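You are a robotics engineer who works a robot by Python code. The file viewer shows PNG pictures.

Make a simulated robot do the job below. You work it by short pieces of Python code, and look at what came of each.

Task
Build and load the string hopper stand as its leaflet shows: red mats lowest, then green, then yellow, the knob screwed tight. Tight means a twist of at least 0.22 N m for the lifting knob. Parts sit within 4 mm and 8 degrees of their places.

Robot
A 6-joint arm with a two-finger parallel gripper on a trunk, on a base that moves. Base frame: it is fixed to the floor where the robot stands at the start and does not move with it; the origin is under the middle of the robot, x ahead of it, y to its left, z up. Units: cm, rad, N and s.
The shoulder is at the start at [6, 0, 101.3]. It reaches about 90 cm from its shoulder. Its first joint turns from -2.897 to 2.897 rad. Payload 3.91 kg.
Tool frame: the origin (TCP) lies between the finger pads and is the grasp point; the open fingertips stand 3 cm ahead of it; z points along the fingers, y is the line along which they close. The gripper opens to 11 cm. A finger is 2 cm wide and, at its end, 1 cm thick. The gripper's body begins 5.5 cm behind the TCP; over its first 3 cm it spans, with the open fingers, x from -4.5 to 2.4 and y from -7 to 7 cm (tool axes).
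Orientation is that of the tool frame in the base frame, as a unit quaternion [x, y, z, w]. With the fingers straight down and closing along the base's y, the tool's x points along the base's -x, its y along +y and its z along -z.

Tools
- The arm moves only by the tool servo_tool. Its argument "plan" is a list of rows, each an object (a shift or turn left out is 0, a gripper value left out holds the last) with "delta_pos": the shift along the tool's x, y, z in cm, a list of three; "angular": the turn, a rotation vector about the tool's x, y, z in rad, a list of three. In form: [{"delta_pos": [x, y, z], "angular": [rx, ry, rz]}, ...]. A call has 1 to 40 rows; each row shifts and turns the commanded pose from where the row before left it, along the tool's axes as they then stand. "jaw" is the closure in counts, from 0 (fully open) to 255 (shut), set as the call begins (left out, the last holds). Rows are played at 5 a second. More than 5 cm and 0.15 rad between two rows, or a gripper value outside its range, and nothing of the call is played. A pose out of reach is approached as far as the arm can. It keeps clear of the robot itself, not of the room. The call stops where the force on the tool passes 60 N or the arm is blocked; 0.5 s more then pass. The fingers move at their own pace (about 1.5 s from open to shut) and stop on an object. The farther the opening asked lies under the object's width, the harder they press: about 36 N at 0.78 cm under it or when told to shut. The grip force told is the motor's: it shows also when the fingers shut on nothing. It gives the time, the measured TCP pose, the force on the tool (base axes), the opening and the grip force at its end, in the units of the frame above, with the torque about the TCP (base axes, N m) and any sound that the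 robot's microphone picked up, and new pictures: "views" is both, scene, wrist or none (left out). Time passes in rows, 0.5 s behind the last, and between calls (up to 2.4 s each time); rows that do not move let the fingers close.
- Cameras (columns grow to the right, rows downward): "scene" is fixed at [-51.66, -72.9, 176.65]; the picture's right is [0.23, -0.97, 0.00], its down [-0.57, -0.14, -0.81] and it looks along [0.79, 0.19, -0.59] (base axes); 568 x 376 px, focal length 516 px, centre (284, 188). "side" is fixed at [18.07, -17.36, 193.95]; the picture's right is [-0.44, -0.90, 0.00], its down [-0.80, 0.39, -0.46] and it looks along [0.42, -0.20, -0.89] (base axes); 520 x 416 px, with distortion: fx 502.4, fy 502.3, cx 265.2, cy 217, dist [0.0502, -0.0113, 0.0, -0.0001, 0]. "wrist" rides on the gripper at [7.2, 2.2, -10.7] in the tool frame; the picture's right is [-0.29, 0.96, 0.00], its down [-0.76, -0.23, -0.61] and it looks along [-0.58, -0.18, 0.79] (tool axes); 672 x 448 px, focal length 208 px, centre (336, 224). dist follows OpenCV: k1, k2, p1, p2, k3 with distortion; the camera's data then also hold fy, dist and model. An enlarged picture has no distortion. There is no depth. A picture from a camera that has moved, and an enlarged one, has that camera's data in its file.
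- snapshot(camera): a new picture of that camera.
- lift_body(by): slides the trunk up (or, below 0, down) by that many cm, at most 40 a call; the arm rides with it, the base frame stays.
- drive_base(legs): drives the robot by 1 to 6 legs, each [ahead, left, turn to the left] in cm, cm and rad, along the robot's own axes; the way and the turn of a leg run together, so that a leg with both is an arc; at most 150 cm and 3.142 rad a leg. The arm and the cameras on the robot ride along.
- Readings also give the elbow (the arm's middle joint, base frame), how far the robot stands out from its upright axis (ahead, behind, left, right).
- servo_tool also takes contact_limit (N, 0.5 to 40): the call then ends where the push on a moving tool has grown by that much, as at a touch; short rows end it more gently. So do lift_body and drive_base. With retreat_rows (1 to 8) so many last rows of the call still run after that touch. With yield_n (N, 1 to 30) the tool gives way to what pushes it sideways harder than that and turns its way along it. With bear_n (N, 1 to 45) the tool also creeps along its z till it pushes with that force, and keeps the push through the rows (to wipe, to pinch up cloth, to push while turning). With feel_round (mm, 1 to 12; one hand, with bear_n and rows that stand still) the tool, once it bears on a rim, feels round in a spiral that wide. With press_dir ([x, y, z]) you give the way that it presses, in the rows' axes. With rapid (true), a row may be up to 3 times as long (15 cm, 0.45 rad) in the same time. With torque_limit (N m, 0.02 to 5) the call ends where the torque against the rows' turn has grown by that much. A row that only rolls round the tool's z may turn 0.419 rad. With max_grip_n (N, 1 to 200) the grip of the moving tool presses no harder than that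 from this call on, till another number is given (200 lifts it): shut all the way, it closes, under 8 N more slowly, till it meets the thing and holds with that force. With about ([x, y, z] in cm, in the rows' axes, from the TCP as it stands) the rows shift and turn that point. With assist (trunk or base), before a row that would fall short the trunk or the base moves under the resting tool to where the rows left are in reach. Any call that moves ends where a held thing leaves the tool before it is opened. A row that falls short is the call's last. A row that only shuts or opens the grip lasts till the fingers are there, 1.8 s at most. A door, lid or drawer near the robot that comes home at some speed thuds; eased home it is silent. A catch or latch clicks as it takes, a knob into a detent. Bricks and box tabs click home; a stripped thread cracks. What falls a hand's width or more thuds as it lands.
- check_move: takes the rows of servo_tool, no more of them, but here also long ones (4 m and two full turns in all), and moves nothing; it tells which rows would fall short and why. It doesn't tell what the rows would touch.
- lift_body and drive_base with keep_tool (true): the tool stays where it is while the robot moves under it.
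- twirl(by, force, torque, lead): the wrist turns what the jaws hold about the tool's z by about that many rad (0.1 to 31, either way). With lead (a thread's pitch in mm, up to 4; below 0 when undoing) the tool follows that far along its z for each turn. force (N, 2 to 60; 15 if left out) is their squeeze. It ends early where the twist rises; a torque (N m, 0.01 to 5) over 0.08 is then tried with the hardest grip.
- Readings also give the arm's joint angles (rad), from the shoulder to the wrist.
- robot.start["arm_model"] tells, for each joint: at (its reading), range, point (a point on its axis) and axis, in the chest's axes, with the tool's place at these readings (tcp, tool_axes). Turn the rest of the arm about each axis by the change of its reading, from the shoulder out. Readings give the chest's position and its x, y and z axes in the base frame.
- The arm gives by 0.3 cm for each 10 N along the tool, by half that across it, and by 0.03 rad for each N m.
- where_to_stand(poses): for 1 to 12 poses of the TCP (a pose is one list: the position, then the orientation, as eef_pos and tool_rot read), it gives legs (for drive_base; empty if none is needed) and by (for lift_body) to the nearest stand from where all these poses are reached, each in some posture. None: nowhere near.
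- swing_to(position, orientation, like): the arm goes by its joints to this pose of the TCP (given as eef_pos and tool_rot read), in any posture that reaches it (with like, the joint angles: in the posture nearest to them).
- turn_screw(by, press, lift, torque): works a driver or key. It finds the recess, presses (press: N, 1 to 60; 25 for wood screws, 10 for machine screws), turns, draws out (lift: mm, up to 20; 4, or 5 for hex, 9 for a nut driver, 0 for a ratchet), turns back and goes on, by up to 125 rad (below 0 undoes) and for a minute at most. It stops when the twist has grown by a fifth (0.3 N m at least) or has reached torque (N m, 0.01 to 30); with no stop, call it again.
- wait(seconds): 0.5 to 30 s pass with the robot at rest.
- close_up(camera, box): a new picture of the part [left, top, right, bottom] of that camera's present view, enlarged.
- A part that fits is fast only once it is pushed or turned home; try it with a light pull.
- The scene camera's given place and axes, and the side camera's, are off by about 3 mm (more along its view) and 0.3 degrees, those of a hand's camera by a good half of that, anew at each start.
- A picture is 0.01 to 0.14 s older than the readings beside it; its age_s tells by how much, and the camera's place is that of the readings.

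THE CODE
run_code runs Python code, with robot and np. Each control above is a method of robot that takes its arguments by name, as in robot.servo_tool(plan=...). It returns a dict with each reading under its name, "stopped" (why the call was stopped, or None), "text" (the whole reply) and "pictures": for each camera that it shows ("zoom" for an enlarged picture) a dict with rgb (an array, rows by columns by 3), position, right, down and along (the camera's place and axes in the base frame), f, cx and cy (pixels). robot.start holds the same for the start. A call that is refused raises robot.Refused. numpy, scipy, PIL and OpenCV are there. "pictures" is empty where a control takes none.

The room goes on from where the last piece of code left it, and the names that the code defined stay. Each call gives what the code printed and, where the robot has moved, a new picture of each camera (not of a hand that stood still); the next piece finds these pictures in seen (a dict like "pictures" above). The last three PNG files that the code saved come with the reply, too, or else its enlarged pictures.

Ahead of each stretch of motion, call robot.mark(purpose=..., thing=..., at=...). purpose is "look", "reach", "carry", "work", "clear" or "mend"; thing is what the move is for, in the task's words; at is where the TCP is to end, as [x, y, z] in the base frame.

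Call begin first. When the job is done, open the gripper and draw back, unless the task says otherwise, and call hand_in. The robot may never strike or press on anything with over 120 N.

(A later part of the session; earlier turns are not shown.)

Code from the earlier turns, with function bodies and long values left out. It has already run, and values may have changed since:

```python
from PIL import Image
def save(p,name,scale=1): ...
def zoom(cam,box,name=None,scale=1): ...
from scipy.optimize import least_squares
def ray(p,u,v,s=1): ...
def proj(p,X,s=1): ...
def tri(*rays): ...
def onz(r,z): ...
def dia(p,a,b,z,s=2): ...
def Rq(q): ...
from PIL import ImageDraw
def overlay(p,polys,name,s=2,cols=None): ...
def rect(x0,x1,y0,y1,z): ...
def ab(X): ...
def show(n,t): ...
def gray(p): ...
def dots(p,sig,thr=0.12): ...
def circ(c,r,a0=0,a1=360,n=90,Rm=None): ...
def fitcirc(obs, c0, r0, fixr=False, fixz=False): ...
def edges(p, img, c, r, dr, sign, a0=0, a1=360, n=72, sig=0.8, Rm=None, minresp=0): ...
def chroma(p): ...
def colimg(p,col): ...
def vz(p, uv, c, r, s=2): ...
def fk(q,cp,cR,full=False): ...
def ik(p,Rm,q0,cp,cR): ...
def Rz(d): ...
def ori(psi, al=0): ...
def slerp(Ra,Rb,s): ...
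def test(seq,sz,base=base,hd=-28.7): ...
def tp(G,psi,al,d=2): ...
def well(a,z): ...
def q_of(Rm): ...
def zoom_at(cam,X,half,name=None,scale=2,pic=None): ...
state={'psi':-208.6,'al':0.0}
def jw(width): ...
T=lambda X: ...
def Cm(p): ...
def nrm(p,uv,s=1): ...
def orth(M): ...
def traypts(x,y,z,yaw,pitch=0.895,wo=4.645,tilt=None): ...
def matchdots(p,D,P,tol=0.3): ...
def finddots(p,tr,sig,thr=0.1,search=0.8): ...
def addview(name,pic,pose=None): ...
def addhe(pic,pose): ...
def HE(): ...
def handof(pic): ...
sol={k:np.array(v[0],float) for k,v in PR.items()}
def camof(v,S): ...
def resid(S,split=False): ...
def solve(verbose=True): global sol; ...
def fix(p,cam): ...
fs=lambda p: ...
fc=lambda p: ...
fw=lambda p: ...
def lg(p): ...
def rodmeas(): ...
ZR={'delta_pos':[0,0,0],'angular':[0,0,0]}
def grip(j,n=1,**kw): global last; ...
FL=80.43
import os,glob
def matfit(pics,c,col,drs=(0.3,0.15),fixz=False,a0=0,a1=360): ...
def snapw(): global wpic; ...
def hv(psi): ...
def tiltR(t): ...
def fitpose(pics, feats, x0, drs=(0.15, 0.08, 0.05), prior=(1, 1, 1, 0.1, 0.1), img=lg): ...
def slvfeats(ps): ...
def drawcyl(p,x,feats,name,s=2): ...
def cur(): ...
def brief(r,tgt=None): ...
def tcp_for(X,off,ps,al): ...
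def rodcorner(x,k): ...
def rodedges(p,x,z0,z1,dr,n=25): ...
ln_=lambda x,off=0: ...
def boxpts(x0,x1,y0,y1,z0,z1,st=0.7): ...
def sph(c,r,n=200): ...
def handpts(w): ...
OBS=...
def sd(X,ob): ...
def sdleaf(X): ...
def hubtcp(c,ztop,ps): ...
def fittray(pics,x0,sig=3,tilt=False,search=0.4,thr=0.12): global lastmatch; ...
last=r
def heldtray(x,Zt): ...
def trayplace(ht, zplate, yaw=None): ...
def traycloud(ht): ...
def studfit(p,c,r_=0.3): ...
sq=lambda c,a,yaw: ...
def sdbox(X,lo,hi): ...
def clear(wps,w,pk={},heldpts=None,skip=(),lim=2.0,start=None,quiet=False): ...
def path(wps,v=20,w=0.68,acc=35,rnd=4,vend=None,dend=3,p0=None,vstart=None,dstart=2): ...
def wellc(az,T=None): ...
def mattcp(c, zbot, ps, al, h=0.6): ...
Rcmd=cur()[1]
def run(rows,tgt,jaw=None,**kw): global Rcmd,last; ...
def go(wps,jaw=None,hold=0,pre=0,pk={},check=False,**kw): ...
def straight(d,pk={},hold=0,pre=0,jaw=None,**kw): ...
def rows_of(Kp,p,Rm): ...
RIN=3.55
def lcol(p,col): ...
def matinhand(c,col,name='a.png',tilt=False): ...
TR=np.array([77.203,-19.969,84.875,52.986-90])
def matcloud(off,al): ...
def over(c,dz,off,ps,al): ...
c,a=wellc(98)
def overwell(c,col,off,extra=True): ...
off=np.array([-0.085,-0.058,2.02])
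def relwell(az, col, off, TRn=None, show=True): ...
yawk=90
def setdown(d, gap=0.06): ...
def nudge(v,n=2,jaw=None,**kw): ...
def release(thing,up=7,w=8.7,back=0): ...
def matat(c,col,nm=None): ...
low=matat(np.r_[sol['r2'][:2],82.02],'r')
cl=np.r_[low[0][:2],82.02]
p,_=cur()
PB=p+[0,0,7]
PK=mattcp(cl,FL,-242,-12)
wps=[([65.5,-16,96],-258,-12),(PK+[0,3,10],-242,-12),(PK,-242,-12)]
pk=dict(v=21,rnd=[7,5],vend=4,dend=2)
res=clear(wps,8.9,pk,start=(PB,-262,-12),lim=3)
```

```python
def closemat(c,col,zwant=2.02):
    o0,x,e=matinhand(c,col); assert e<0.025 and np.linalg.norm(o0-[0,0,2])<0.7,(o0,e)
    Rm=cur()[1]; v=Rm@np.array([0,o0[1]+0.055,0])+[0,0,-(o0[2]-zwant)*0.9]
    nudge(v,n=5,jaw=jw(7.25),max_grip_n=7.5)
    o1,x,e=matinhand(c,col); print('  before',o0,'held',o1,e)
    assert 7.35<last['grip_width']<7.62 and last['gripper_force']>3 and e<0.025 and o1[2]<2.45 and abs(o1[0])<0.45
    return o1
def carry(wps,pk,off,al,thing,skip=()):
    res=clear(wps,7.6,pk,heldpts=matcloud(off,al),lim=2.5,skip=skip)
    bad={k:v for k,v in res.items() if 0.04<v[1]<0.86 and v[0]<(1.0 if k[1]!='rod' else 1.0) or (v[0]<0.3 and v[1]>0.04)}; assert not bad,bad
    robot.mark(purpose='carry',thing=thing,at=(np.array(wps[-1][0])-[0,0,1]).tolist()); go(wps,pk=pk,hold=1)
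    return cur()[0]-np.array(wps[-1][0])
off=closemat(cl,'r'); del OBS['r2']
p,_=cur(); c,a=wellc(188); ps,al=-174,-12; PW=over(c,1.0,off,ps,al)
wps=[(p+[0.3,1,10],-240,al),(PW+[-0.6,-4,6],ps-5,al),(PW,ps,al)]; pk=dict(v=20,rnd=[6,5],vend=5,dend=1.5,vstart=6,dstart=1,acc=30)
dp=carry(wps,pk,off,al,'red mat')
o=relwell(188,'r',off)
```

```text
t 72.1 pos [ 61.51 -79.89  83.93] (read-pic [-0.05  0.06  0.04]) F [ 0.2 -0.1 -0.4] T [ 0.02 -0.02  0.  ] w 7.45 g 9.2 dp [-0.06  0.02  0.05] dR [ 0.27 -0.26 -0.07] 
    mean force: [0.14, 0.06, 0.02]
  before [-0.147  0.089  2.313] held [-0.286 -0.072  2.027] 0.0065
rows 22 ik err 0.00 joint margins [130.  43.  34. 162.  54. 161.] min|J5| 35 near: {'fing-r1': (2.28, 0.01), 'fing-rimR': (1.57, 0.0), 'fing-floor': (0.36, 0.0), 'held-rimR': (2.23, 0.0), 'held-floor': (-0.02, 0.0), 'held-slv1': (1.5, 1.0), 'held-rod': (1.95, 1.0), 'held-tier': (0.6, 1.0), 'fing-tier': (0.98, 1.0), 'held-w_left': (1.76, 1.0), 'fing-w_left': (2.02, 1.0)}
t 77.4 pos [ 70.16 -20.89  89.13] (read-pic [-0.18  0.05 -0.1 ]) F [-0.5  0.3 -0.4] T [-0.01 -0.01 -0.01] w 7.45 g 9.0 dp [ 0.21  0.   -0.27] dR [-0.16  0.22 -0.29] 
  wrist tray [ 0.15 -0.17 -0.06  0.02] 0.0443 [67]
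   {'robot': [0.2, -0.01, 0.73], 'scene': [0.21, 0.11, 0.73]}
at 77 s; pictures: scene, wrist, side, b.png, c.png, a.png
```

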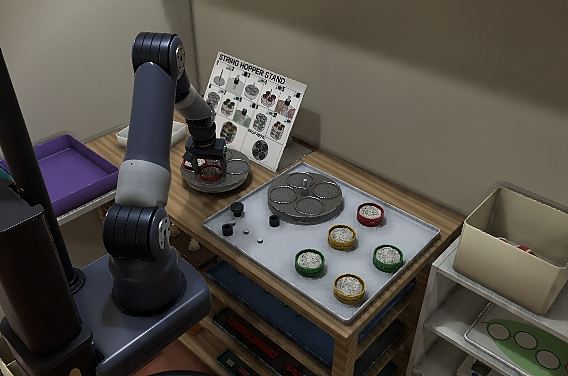

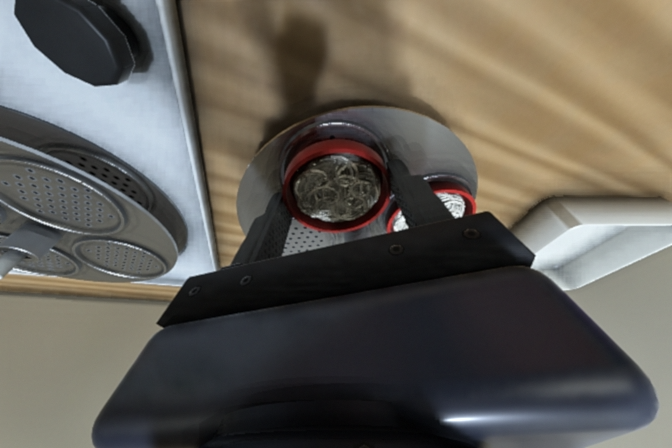

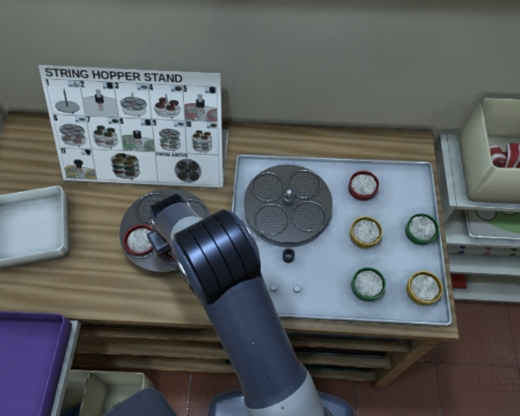

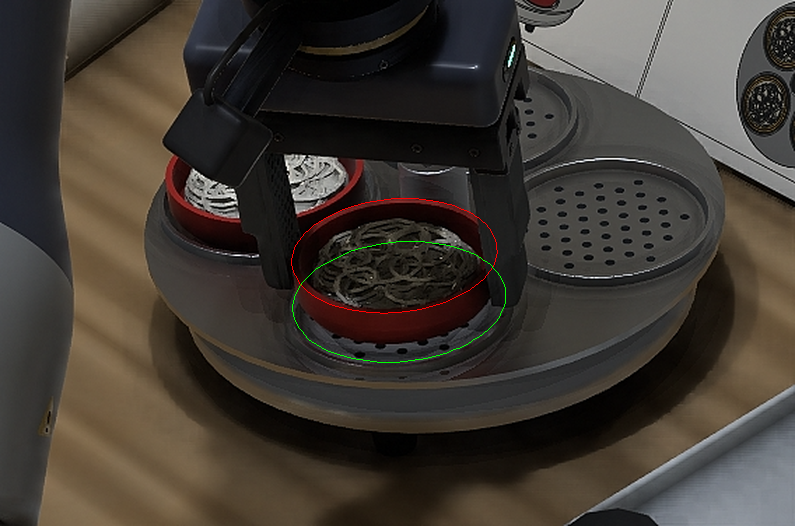

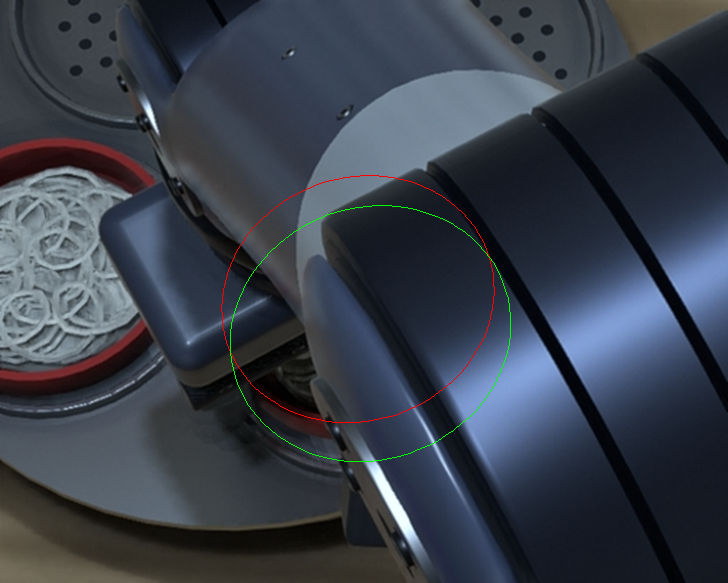

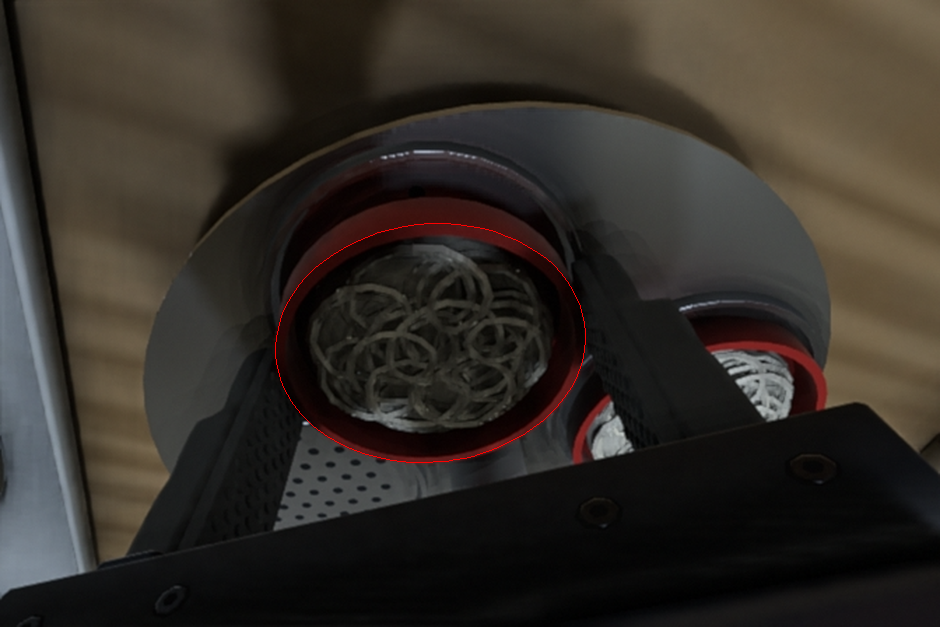

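```python
setdown(np.array([0.14,0.08,0.8]))
o=relwell(188,'r',off)
```

```text
t 78.4 pos [ 70.04 -20.94  88.43] (read-pic [-0.12 -0.05 -0.09]) F [0.8 1.1 0.3] T [ 0.    0.01 -0.01] w 7.45 g 9.1 dp [0.02 0.03 0.05] dR [-0.12  0.17 -0.29] 
  wrist tray [ 0.09  0.03  0.   -0.22] 0.0489 [64]
   {'robot': [0.08, -0.06, 0.03], 'scene': [0.08, -0.01, 0.03]}
at 78 s; pictures: scene, wrist, side, b.png, c.png, a.png
```

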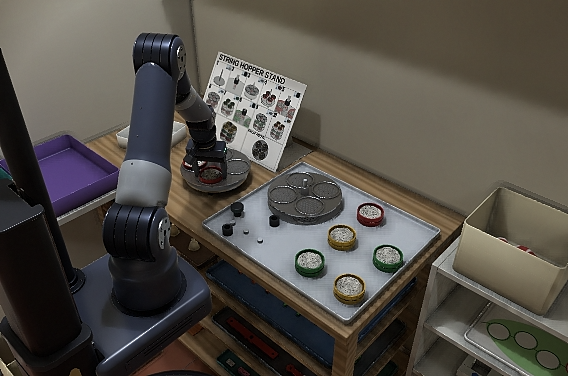

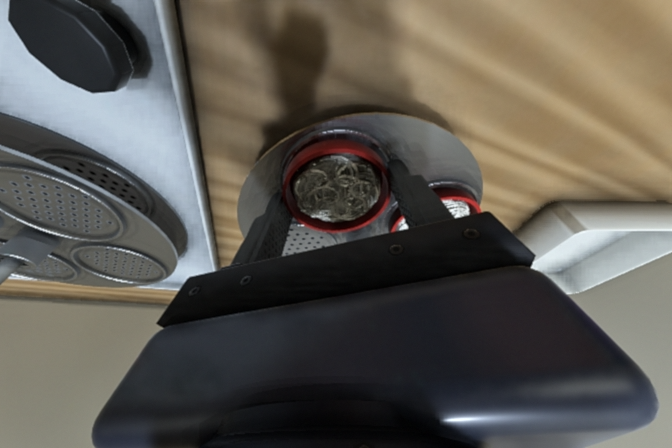

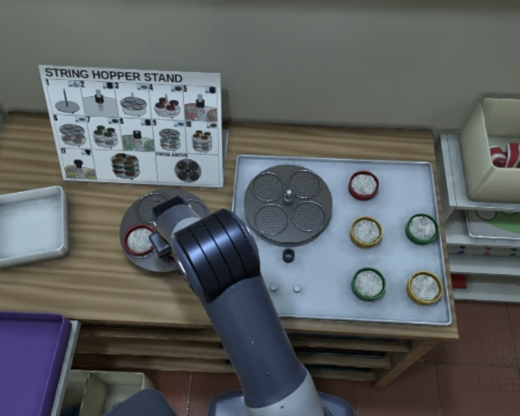

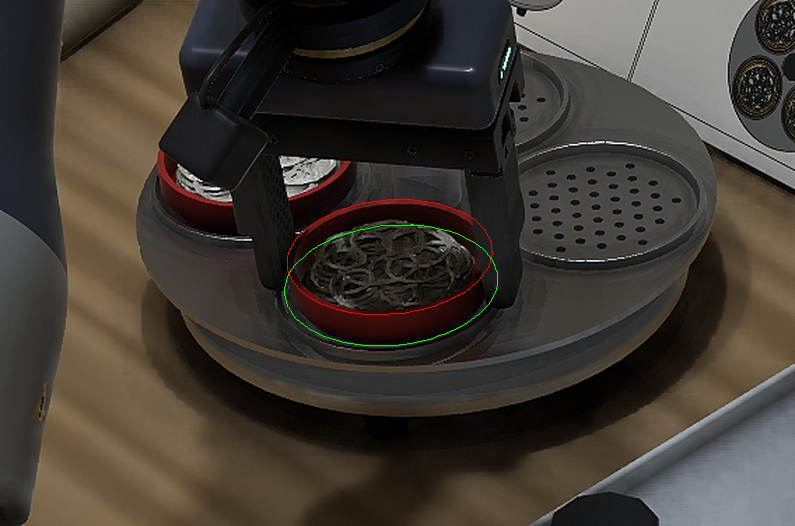

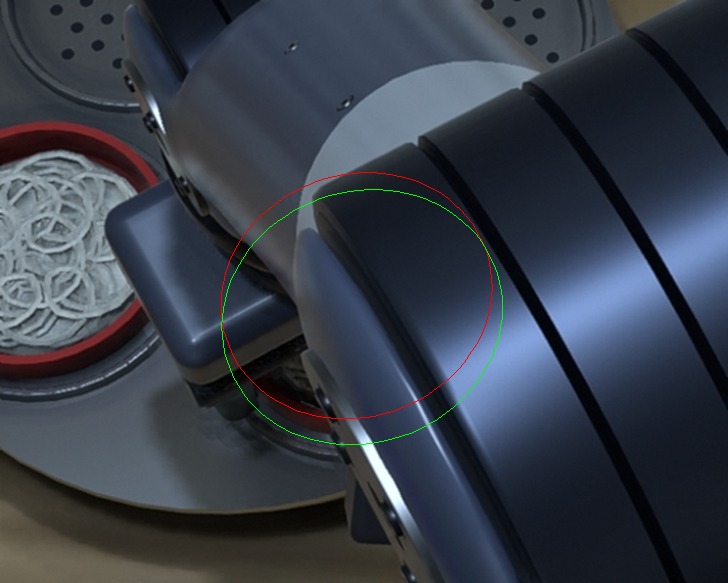

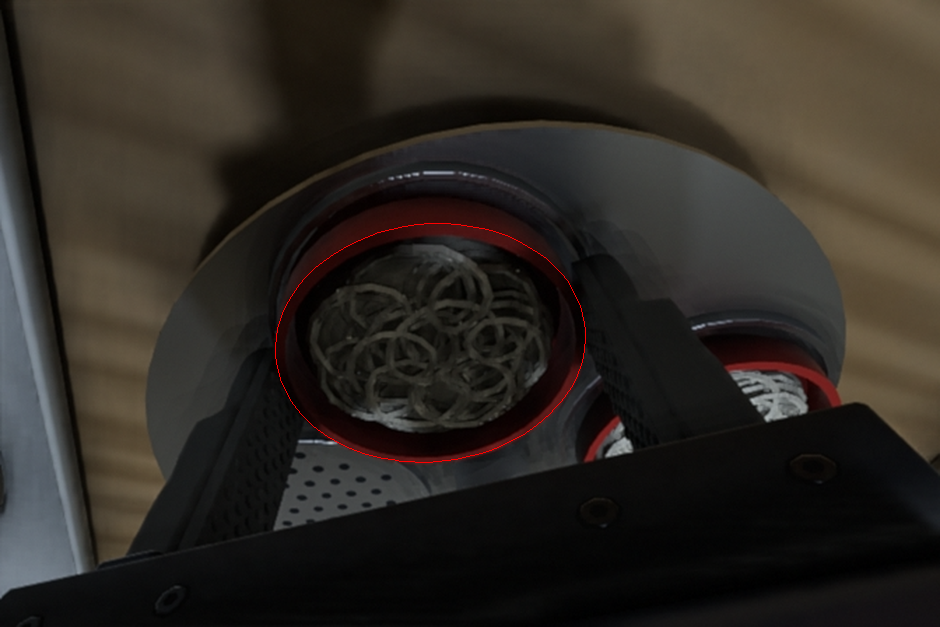

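```python
def relwell(az,col,off,show=True):
    c,a=wellc(az); p,Rm=cur(); top=p+Rm@off; out={'robot':top-c-[0,0,1.6]}
    Z=zoom('wrist',[186,70,516,290]); ph,Rh=handof(Z)
    try:
        x,e,n=fittray([fw(Z)],TR+[0,0,0,yawk],sig=2.2,thr=0.12,search=0.25)
        if n[0]>15 and e<0.02: out['wrist']=ph+Rh@off-wellc(az,x[:4]-[0,0,0,yawk])[0]-[0,0,1.6]
    except Exception as ex: pass
    Za=zoom_at('scene',top,32); Zb=zoom_at('side',top,35); ims=[]
    for nm,q in (('scene',fc(Za)),('side',fs(Zb))):
        va=np.degrees(np.arctan2(*(top-q['position'])[1::-1])); I=colimg(q,col); x=top.copy()
        for dr in (0.3,0.15):
            uv=[edges(q,I,x,3.8,dr,-1,va-95,va+95,40,minresp=0.25),edges(q,I,x,RIN,dr,1,va+125,va+235,24,minresp=0.25)]
            if len(uv[0])<8 or len(uv[1])<4: x=None; break
            X=[np.array([onz(ray(q,*u),top[2]) for u in U])[:,:2] for U in uv]
            s=least_squares(lambda y:np.r_[np.linalg.norm(X[0]-y,axis=1)-3.8,np.linalg.norm(X[1]-y,axis=1)-RIN],x[:2],loss='cauchy',f_scale=0.03); x=np.r_[s.x,top[2]]
        if x is not None and (np.abs(s.fun)<0.05).sum()>22: out[nm]=x-c-[0,0,1.6]
        if show: overlay(q,[circ(top if x is None else x,3.8),circ(c+[0,0,.4],3.97)],'t.png',1.2); ims.append(Image.open('t.png').copy())
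    if show:
        overlay(fw(Z),[circ(ph+Rh@off,3.8),circ(c+[0,0,.4],3.97)],'t.png',1.1); ims.append(Image.open('t.png').copy()); os.remove('t.png')
        M=Image.new('RGB',(sum(i.width for i in ims),max(i.height for i in ims))); x0=0
        for i in ims: M.paste(i,(x0,0)); x0+=i.width
        M.save('a.png')
    print('  ',{k:v.round(2).tolist() for k,v in out.items()}); return out
def reach(wps,pk,w,thing,start=None,floor=0.3):
    res=clear(wps,w,pk,start=start,lim=2.5)
    bad={k:v for k,v in res.items() if (0.04<v[1]<0.84 and v[0]<1.0) or (v[0]<floor and v[1]>0.04)}; assert not bad,bad
    return res
OBS['w_near']=(c[:2],3.8,84,TR[2]+1.6); cnear=c
p,_=cur(); PB=p+[0,0,6]; PK=mattcp(sol['r1'],82.02,-185,0,h=0.55)
wps=[(PK+[0.3,3,10],-185,0),(PK,-185,0)]; pk=dict(v=21,rnd=[6],vend=4,dend=2)
reach(wps,pk,8.9,'red mat',start=(PB,-174,-12))
release('red mat',up=6,w=8.9)
robot.mark(purpose='reach',thing='red mat',at=PK.tolist()); go(wps,pk=pk)
print('near mat',matat(cnear+[0,0,1.6],'r','b.png')[0]-cnear-[0,0,1.6])
off=closemat(sol['r1'],'r'); OBS['r1']=(sol['r1'][:2],3.8,80,82.02)
p,_=cur(); c,a=wellc(8); ps,al=-187,0; PW=over(c,1.0,off,ps,al)
wps=[(p+[0.3,1,10],-185,al),(PW+[-1,-13,6],ps,al),(PW+[0.3,-0.8,5.5],ps,al),(PW,ps,al)]; pk=dict(v=20,rnd=[6,6,4],vend=5,dend=1.5,vstart=6,dstart=1,acc=30)
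clear(wps,7.6,pk,heldpts=matcloud(off,al),lim=4)
```

```text
rows 18 ik err 0.00 joint margins [131.  42.  29. 161.  39. 134.] min|J5| 41 near: {'fing-r1': (0.3, 0.91), 'fing-floor': (2.16, 1.0)}
t 80.5 pos [ 69.97 -20.92  94.49] (read-pic [ 0.03 -0.12 -0.05]) F [ 0.8 -0.2  0.2] T [-0.01  0.01 -0.02] w 8.87 g 0.1 dp [-0.07  0.02  0.05] dR [-0.17 -0.14  0.17] 
t 85.1 pos [ 67.59 -70.39  85.51] (read-pic [-0.13  0.06 -0.07]) F [ 0.8 -0.1 -0.7] T [-0.01  0.    0.03] w 8.87 g 0.0 dp [ 0.1  -0.04 -0.08] dR [ 0.06 -0.08  0.  ] 
near mat [-0.071 -0.001 -0.018]
t 87.0 pos [ 67.57 -70.37  85.45] (read-pic [ 0.01 -0.06  0.05]) F [-1.5 -0.2  2. ] T [-0.02 -0.02 -0.02] w 7.43 g 9.2 dp [-0.01  0.05 -0.07] dR [0.2  0.15 0.05] 
    mean force: [-0.41, 0.06, 2.08]
  before [-0.1   -0.094  2.004] held [-0.07  -0.105  2.082] 0.0048
rows 21 ik err 0.00 joint margins [130.  42.  29. 164.  36. 134.] min|J5| 73 near: {'fing-stack': (3.68, 0.0), 'fing-r1': (0.43, 0.0), 'fing-floor': (2.02, 0.0), 'held-r1': (-0.25, 0.0), 'held-rimB': (3.03, 0.0), 'held-floor': (1.34, 0.0), 'held-pin': (3.52, 0.41), 'body-rod': (1.95, 1.0), 'held-rod': (1.99, 1.0), 'held-slv1': (1.54, 1.0), 'cam-rod': (1.92, 1.0), 'held-tier': (0.6, 1.0), 'held-w_left': (1.75, 1.0), 'fing-tier': (1.28, 1.0), 'fing-w_left': (3.23, 1.0), 'held-base': (3.44, 1.0)}
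at 87 s; pictures: scene, wrist, side, b.png, a.png
```

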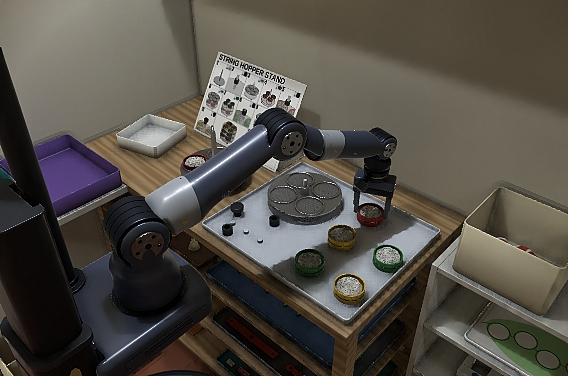

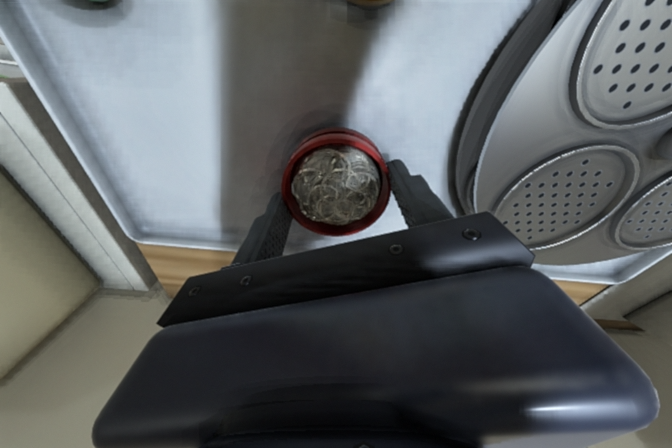

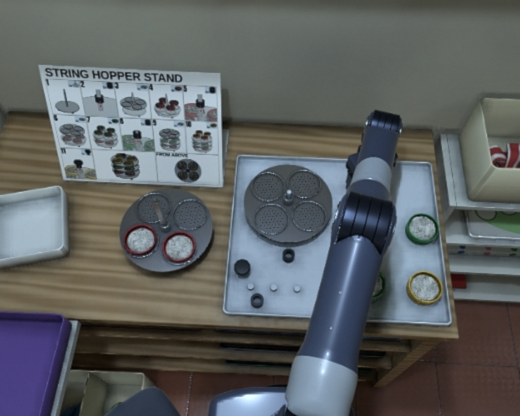

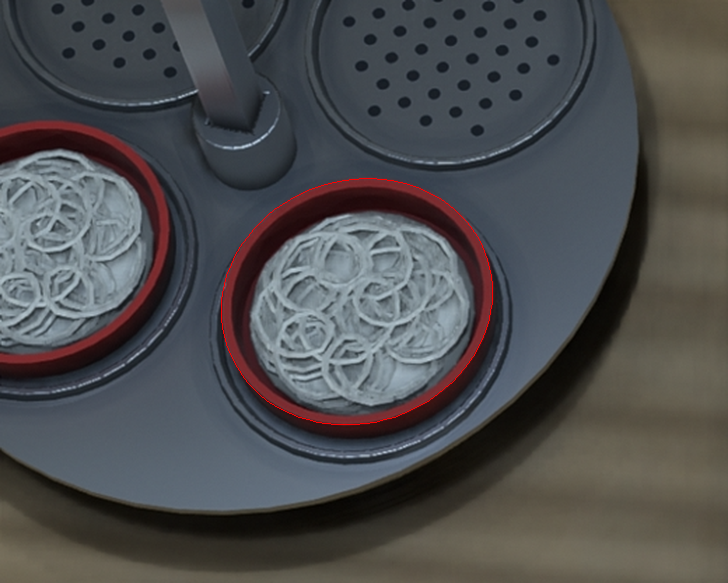

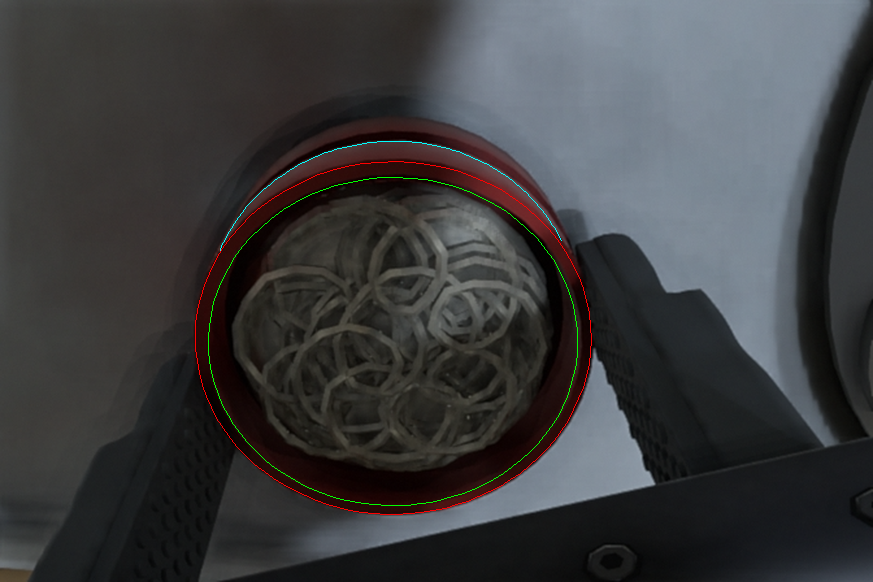

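```python
dp=carry(wps,pk,off,al,'red mat')
o=relwell(8,'r',off)
```

```text
rows 21 ik err 0.00 joint margins [130.  42.  29. 164.  36. 134.] min|J5| 73 near: {'fing-r1': (0.43, 0.0), 'fing-floor': (2.02, 0.0), 'held-r1': (-0.25, 0.0), 'held-floor': (1.34, 0.0), 'held-rod': (1.99, 1.0), 'held-slv1': (1.54, 1.0), 'held-tier': (0.6, 1.0), 'held-w_left': (1.75, 1.0), 'cam-rod': (1.92, 1.0), 'fing-tier': (1.28, 1.0), 'body-rod': (1.95, 1.0)}
t 92.5 pos [ 83.58 -19.    89.55] (read-pic [-0.16 -0.   -0.02]) F [-1.1 -0.3 -0.7] T [-0.02  0.02  0.01] w 7.43 g 9.5 dp [-0.11 -0.06 -0.01] dR [-0.27  0.17 -0.06] 
   {'robot': [-0.12, -0.07, 0.99], 'scene': [0.1, 0.15, 0.99]}
at 93 s; pictures: scene, wrist, side
```

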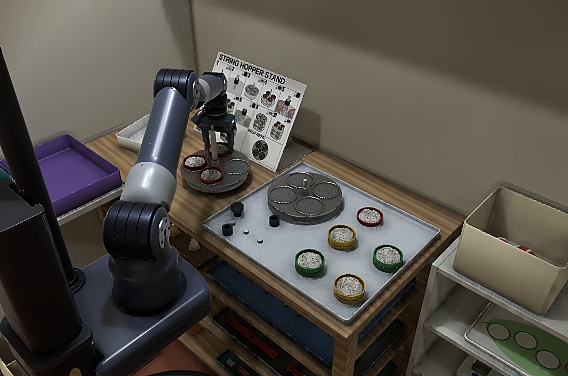

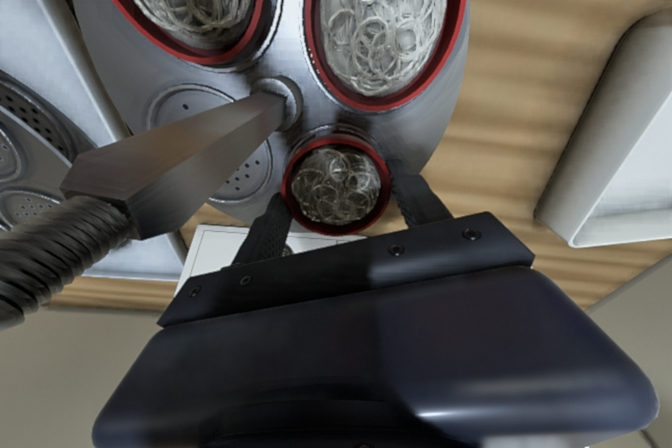

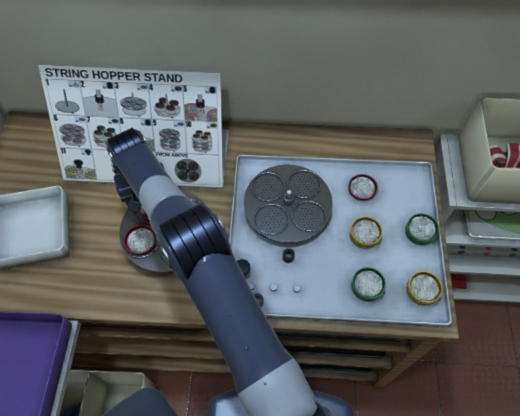

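```python
def overlay(p,polys,name,s=2,cols=None):
    im=Image.fromarray(np.asarray(p['rgb']).astype(np.uint8)); im=im.resize((int(im.width*s),int(im.height*s)),Image.LANCZOS); d=ImageDraw.Draw(im)
    for i,X in enumerate(polys):
        uv=proj(p,np.atleast_2d(X),s); c=(cols[i] if cols else ['red','lime','cyan','yellow','magenta'][i%5])
        if len(uv)==1: d.ellipse([uv[0,0]-2,uv[0,1]-2,uv[0,0]+2,uv[0,1]+2],outline=c)
        else: d.line([tuple(x) for x in uv],fill=c,width=1)
    if name: im.save(name)
    return im
placed=[wellc(98)[0]+[0.031,0.052,1.6],wellc(188)[0]+[-0.071,0,1.6]]
def wristshift(col,marks):
    # how far the wrist picture's frame is off, from seated mats
    Z=zoom('wrist',[86,0,586,333]); q=fw(Z); I=lcol(q,col); x=np.zeros(3); o=np.array(q['position'])
    for dr in (0.35,0.2,0.12):
        ob=[]
        for m in marks:
            va=np.degrees(np.arctan2(*(m-o)[1::-1]))
            for r_,sg,a0,a1,n in((3.8,-1,va-80,va+80,40),(RIN,1,va+110,va+250,30)):
                uv=edges(q,I,m+x,r_,dr,sg,a0,a1,n,minresp=0.012)
                if len(uv): ob.append((m,r_,nrm(q,uv)@Cm(q).T))
        if not ob: return None,Z
        def f(y): return np.concatenate([np.linalg.norm((o+d*((m[2]+y[2]-o[2])/d[:,2])[:,None]-m-y)[:,:2],axis=1)-r_ for m,r_,d in ob]+[0.02*y/[.3,.3,.1]])
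        s=least_squares(f,x,loss='cauchy',f_scale=0.02); x=s.x
    n=(np.abs(s.fun)<0.03).sum(); sdv=np.sqrt(np.diag(np.linalg.inv(s.jac.T@s.jac)))*0.03
    return (x if n>20 and sdv.max()<0.06 else None),Z
def relwell(az,col,off,show=True):
    c,a=wellc(az); p,Rm=cur(); top=p+Rm@off; out={'robot':top-c-[0,0,1.6]}
    x,Z=wristshift(col,[m for m in placed if abs(m[2]-1.6-TR[2])<1]); ph,Rh=handof(Z); sh=np.zeros(3)
    if x is not None: out['wrist']=ph+Rh@off-x-c-[0,0,1.6]; sh=x; top[2]=0.5*(top[2]+out['wrist'][2]+c[2]+1.6)
    Za=zoom_at('scene',top,32); Zb=zoom_at('side',top,35); ims=[]
    for nm,q in (('scene',fc(Za)),('side',fs(Zb))):
        va=np.degrees(np.arctan2(*(top-q['position'])[1::-1])); I=colimg(q,col); x=top.copy()
        for dr in (0.3,0.15):
            uv=[edges(q,I,x,3.8,dr,-1,va-95,va+95,40,minresp=0.25),edges(q,I,x,RIN,dr,1,va+125,va+235,24,minresp=0.25)]
            if len(uv[0])<8 or len(uv[1])<4: x=None; break
            X=[np.array([onz(ray(q,*u),top[2]) for u in U])[:,:2] for U in uv]
            s=least_squares(lambda y:np.r_[np.linalg.norm(X[0]-y,axis=1)-3.8,np.linalg.norm(X[1]-y,axis=1)-RIN],x[:2],loss='cauchy',f_scale=0.03); x=np.r_[s.x,top[2]]
        if x is not None and (np.abs(s.fun)<0.05).sum()>22: out[nm]=x-c-[0,0,1.6]
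        if show and nm=='scene': ims.append(overlay(q,[circ(top if x is None else x,3.8),circ(c+[0,0,.4],3.97)],None,1.4))
    if show:
        ims.append(overlay(fw(Z),[circ(ph+Rh@off,3.8),circ(c+sh+[0,0,.4],3.97)]+[circ(m+sh,3.8) for m in placed if abs(m[2]-1.6-TR[2])<1],None,1.3))
        M=Image.new('RGB',(sum(i.width for i in ims),max(i.height for i in ims))); x0=0
        for i in ims: M.paste(i,(x0,0)); x0+=i.width
        M.save('a.png')
    print('  ',{k:v.round(2).tolist() for k,v in out.items()}); return out
o=relwell(8,'r',off)
```

```text
{'robot': [-0.12, -0.07, 0.99], 'wrist': [-0.1, -0.05, 0.99], 'scene': [0.11, 0.15, 0.99]}
at 93 s; pictures: a.png
```

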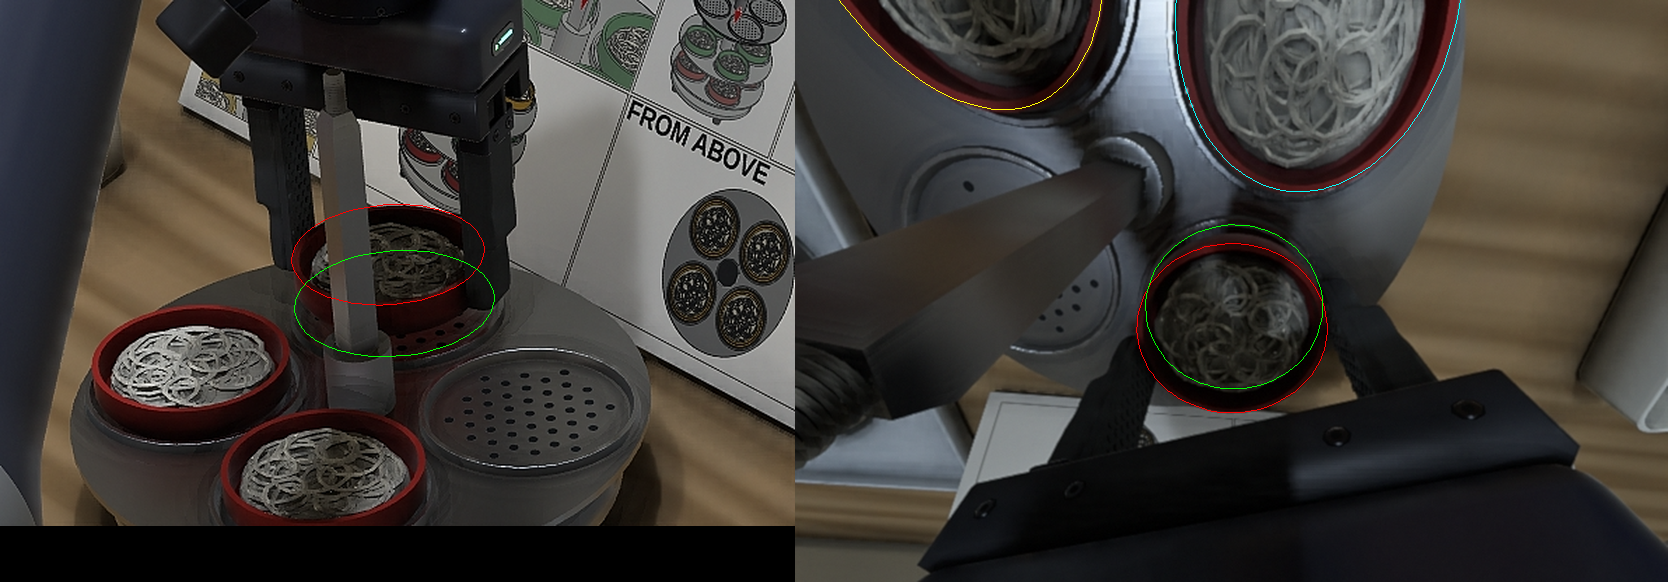

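```python
setdown(np.array([-0.05,0.0,1.05]))
o=relwell(8,'r',off)
```

```text
t 93.5 pos [ 83.69 -19.09  88.64] (read-pic [-0.    0.07 -0.07]) F [ 0.   0.8 -0.8] T [ 0.07 -0.03  0.03] w 7.43 g 9.3 dp [ 0.06 -0.09  0.09] dR [-0.33  0.14 -0.11] 
   {'robot': [-0.01, -0.16, 0.09], 'wrist': [0.01, -0.18, 0.09], 'scene': [0.23, 0.07, 0.09]}
at 94 s; pictures: scene, wrist, side, a.png
```

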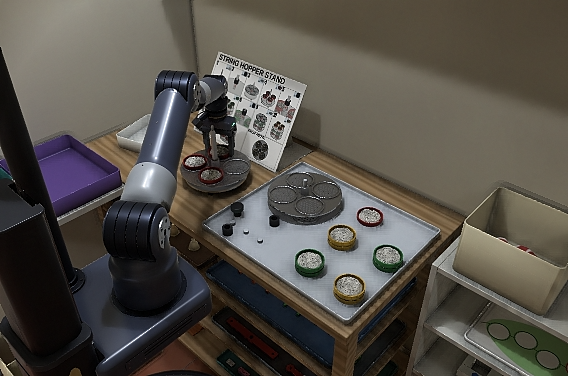

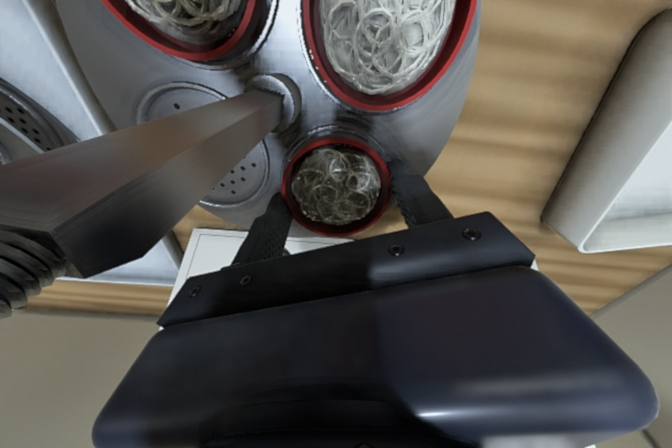

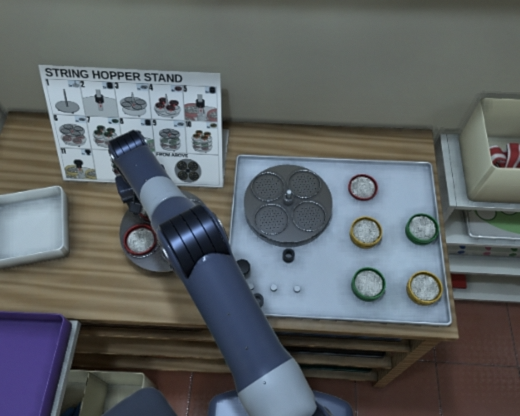

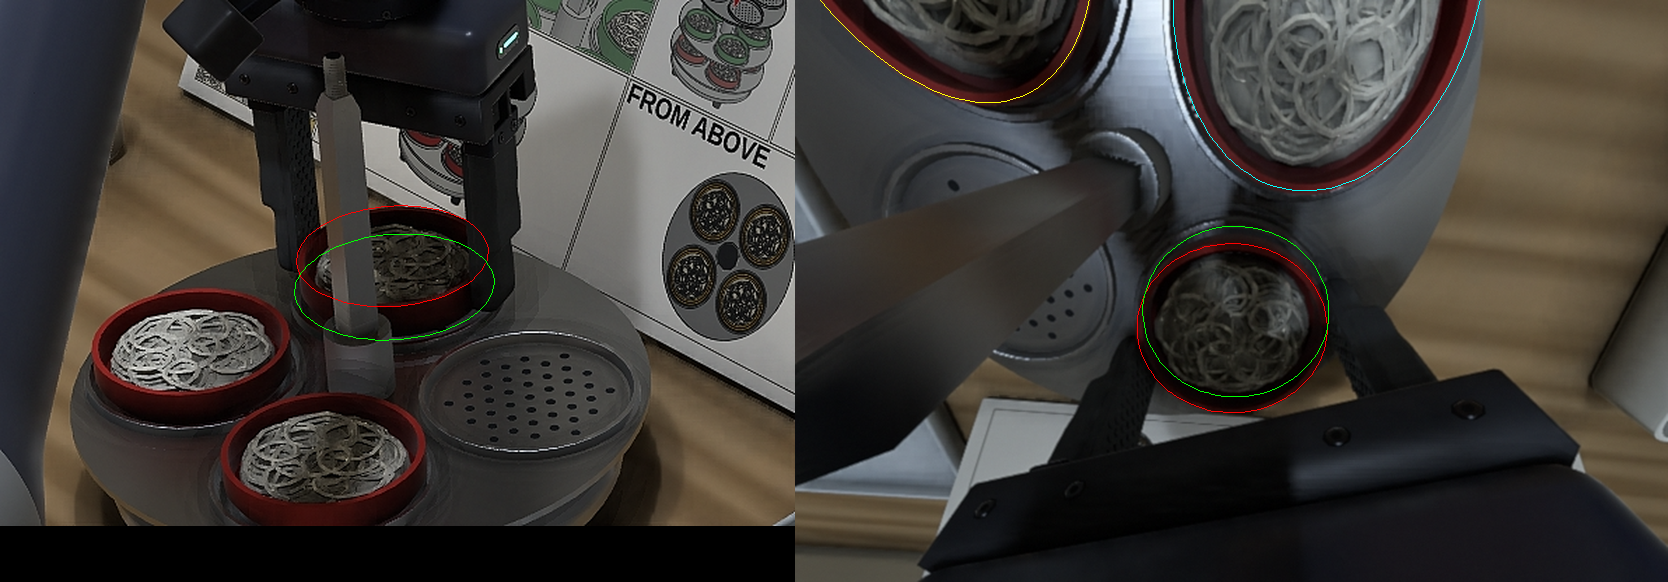

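```python
OBS['w_far']=(c[:2],3.8,84,TR[2]+1.6); cfar=c
low=matat(np.r_[sol['r1'][:2],82.02],'r'); print(low); cl=np.r_[low[0][:2],82.02]; OBS['r1']=(cl[:2],3.8,80,82.02)
p,_=cur(); PB=p+[0,0,6.5]; PK=mattcp(cl,FL,-130,0,h=0.58)
wps=[([83,-32,95.5],-182,0),(PK+[0,1,10],-132,0),(PK,-130,0)]; pk=dict(v=21,rnd=[6,5],vend=4,dend=2)
reach(wps,pk,8.9,'red mat',start=(PB,-187,0))
release('red mat',up=6.5,w=8.9)
robot.mark(purpose='reach',thing='red mat',at=PK.tolist()); go(wps,pk=pk)
m=matat(cfar+[0,0,1.6],'r','b.png'); print('far mat',m[0]-cfar-[0,0,1.6],m[1:]); placed.append(np.r_[m[0][:2],TR[2]+1.6])
off=closemat(cl,'r'); del OBS['r1']
p,_=cur(); c,a=wellc(-82); ps,al=-82,0; PW=over(c,1.0,off,ps,al)
wps=[(p+[0.3,1,10.5],-128,al),(PW+[-0.3,-2,5.5],ps,al),(PW,ps,al)]; pk=dict(v=20,rnd=[6,5],vend=5,dend=1.5,vstart=6,dstart=1,acc=30)
dp=carry(wps,pk,off,al,'red mat')
o=relwell(-82,'r',off)
```

```text
(array([ 67.487, -70.346,  82.019]), 0.007, [72, 72])
rows 20 ik err 0.00 joint margins [130.  40.  29. 164.  36.  79.] min|J5| 72 near: {'fing-r1': (0.59, 0.93), 'fing-rimB': (1.23, 1.0), 'fing-floor': (0.6, 1.0)}
t 95.6 pos [ 83.65 -19.01  94.96] (read-pic [-0.1  -0.04  0.02]) F [ 0.2 -0.1  0. ] T [-0.02  0.01  0.01] w 8.86 g 0.0 dp [-0.04  0.08 -0.18] dR [-0.27 -0.21 -0.04] 
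t 100.8 pos [ 67.59 -70.48  83.94] (read-pic [-0.19  0.23  0.1 ]) F [0.6 0.5 0.5] T [ 0.02  0.03 -0.01] w 8.86 g 0.1 dp [ 0.1  -0.13 -0.09] dR [0.26 0.04 0.07] 
far mat [-0.121 -0.08  -0.01 ] (0.008, [37, 67])
t 102.1 pos [ 67.46 -70.25  83.89] (read-pic [-0.09 -0.05  0.01]) F [-0.4 -0.6  0.9] T [-0.03 -0.03  0.01] w 7.47 g 7.7 dp [-0.01  0.12  0.02] dR [0.27 0.25 0.09] 
    mean force: [0.05, -0.07, 0.1]
  before [-0.204  0.101  2.102] held [-0.149 -0.079  2.002] 0.007
rows 18 ik err 0.00 joint margins [137.  41.  30. 164.  38.  71.] min|J5| 63 near: {'fing-rimB': (1.64, 0.0), 'fing-floor': (0.46, 0.0), 'held-floor': (-0.14, 0.0), 'body-rod': (1.4, 1.0), 'held-slv1': (1.53, 1.0), 'held-tier': (0.6, 1.0), 'held-w_near': (1.76, 1.0), 'held-rod': (1.98, 1.0), 'held-w_far': (1.76, 1.0), 'fing-tier': (1.2, 1.0), 'fing-w_near': (2.21, 1.0), 'fing-w_far': (2.26, 1.0)}
t 107.0 pos [ 78.06 -26.62  89.59] (read-pic [-0.05  0.17 -0.22]) F [-0.6 -0.2 -0.7] T [0.05 0.   0.01] w 7.46 g 7.7 dp [-0.01  0.06  0.11] dR [-0.16  0.08  0.1 ] 
   {'robot': [-0.01, 0.05, 1.11], 'wrist': [0.01, -0.23, 1.19], 'scene': [0.05, -0.14, 1.15]}
at 107 s; pictures: scene, wrist, side, b.png, a.png
```

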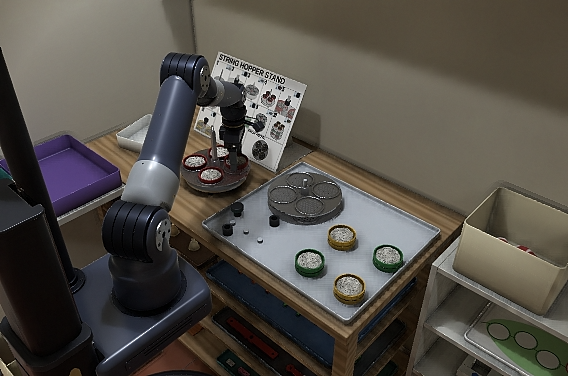

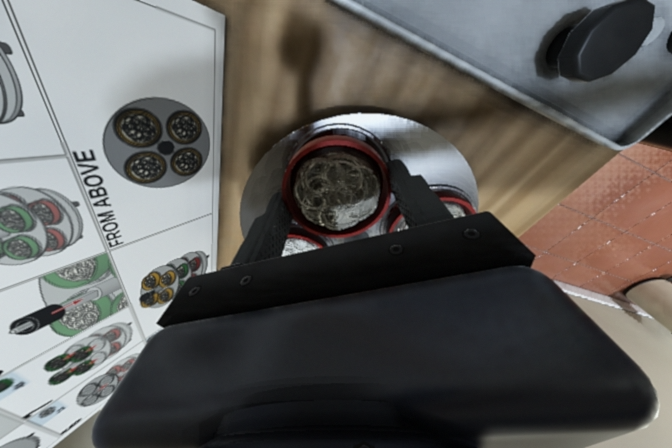

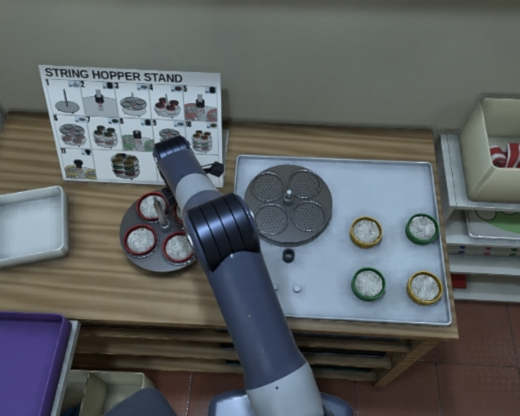

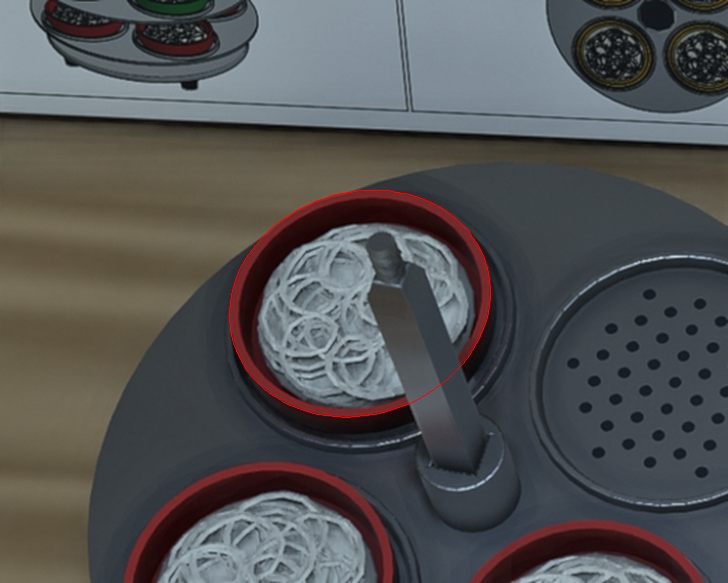

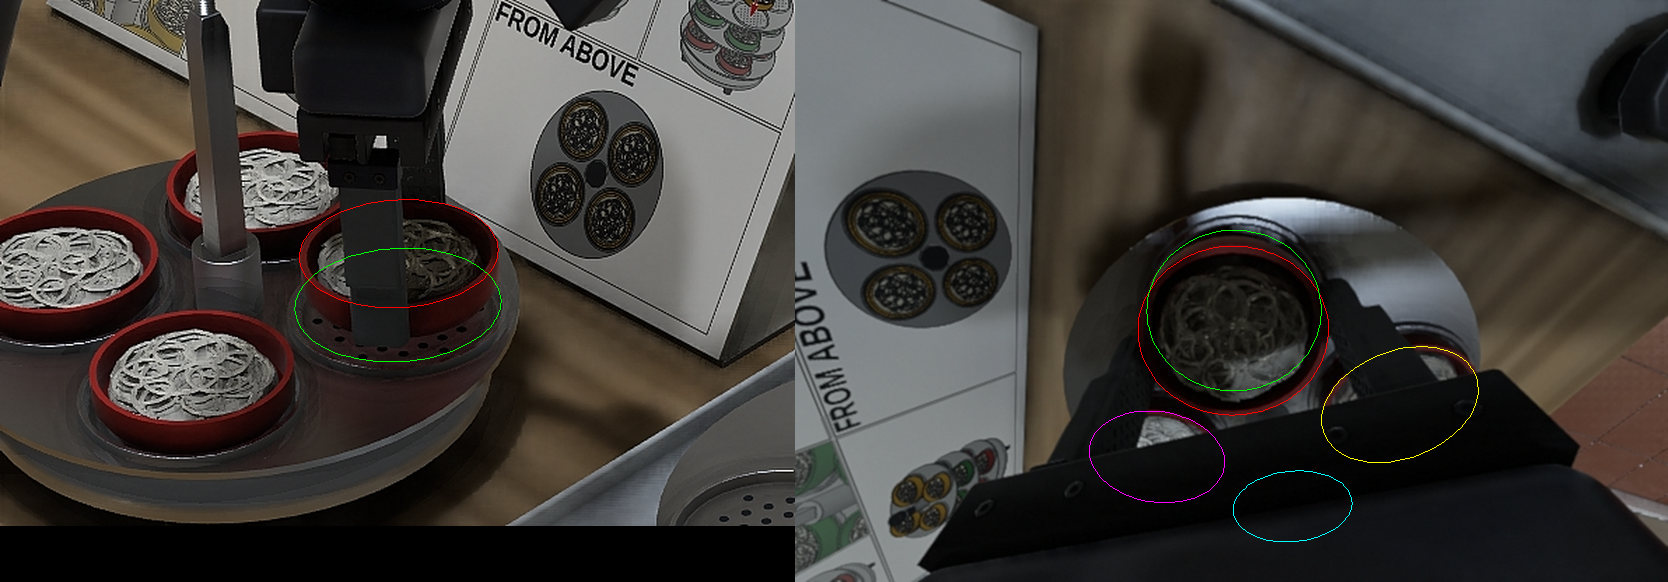

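```python
setdown(np.array([0.0,-0.12,1.12]))
o=relwell(-82,'r',off)
```

```text
t 108.0 pos [ 78.06 -26.49  88.39] (read-pic [-0.07  0.02 -0.07]) F [ 0.2 -0.3  0.2] T [0.03 0.   0.  ] w 7.46 g 7.5 dp [ 0.01  0.   -0.13] dR [-0.19  0.03  0.12] 
   {'robot': [-0.0, 0.17, -0.08], 'scene': [0.36, 0.06, -0.08]}
at 108 s; pictures: scene, wrist, side, a.png
```

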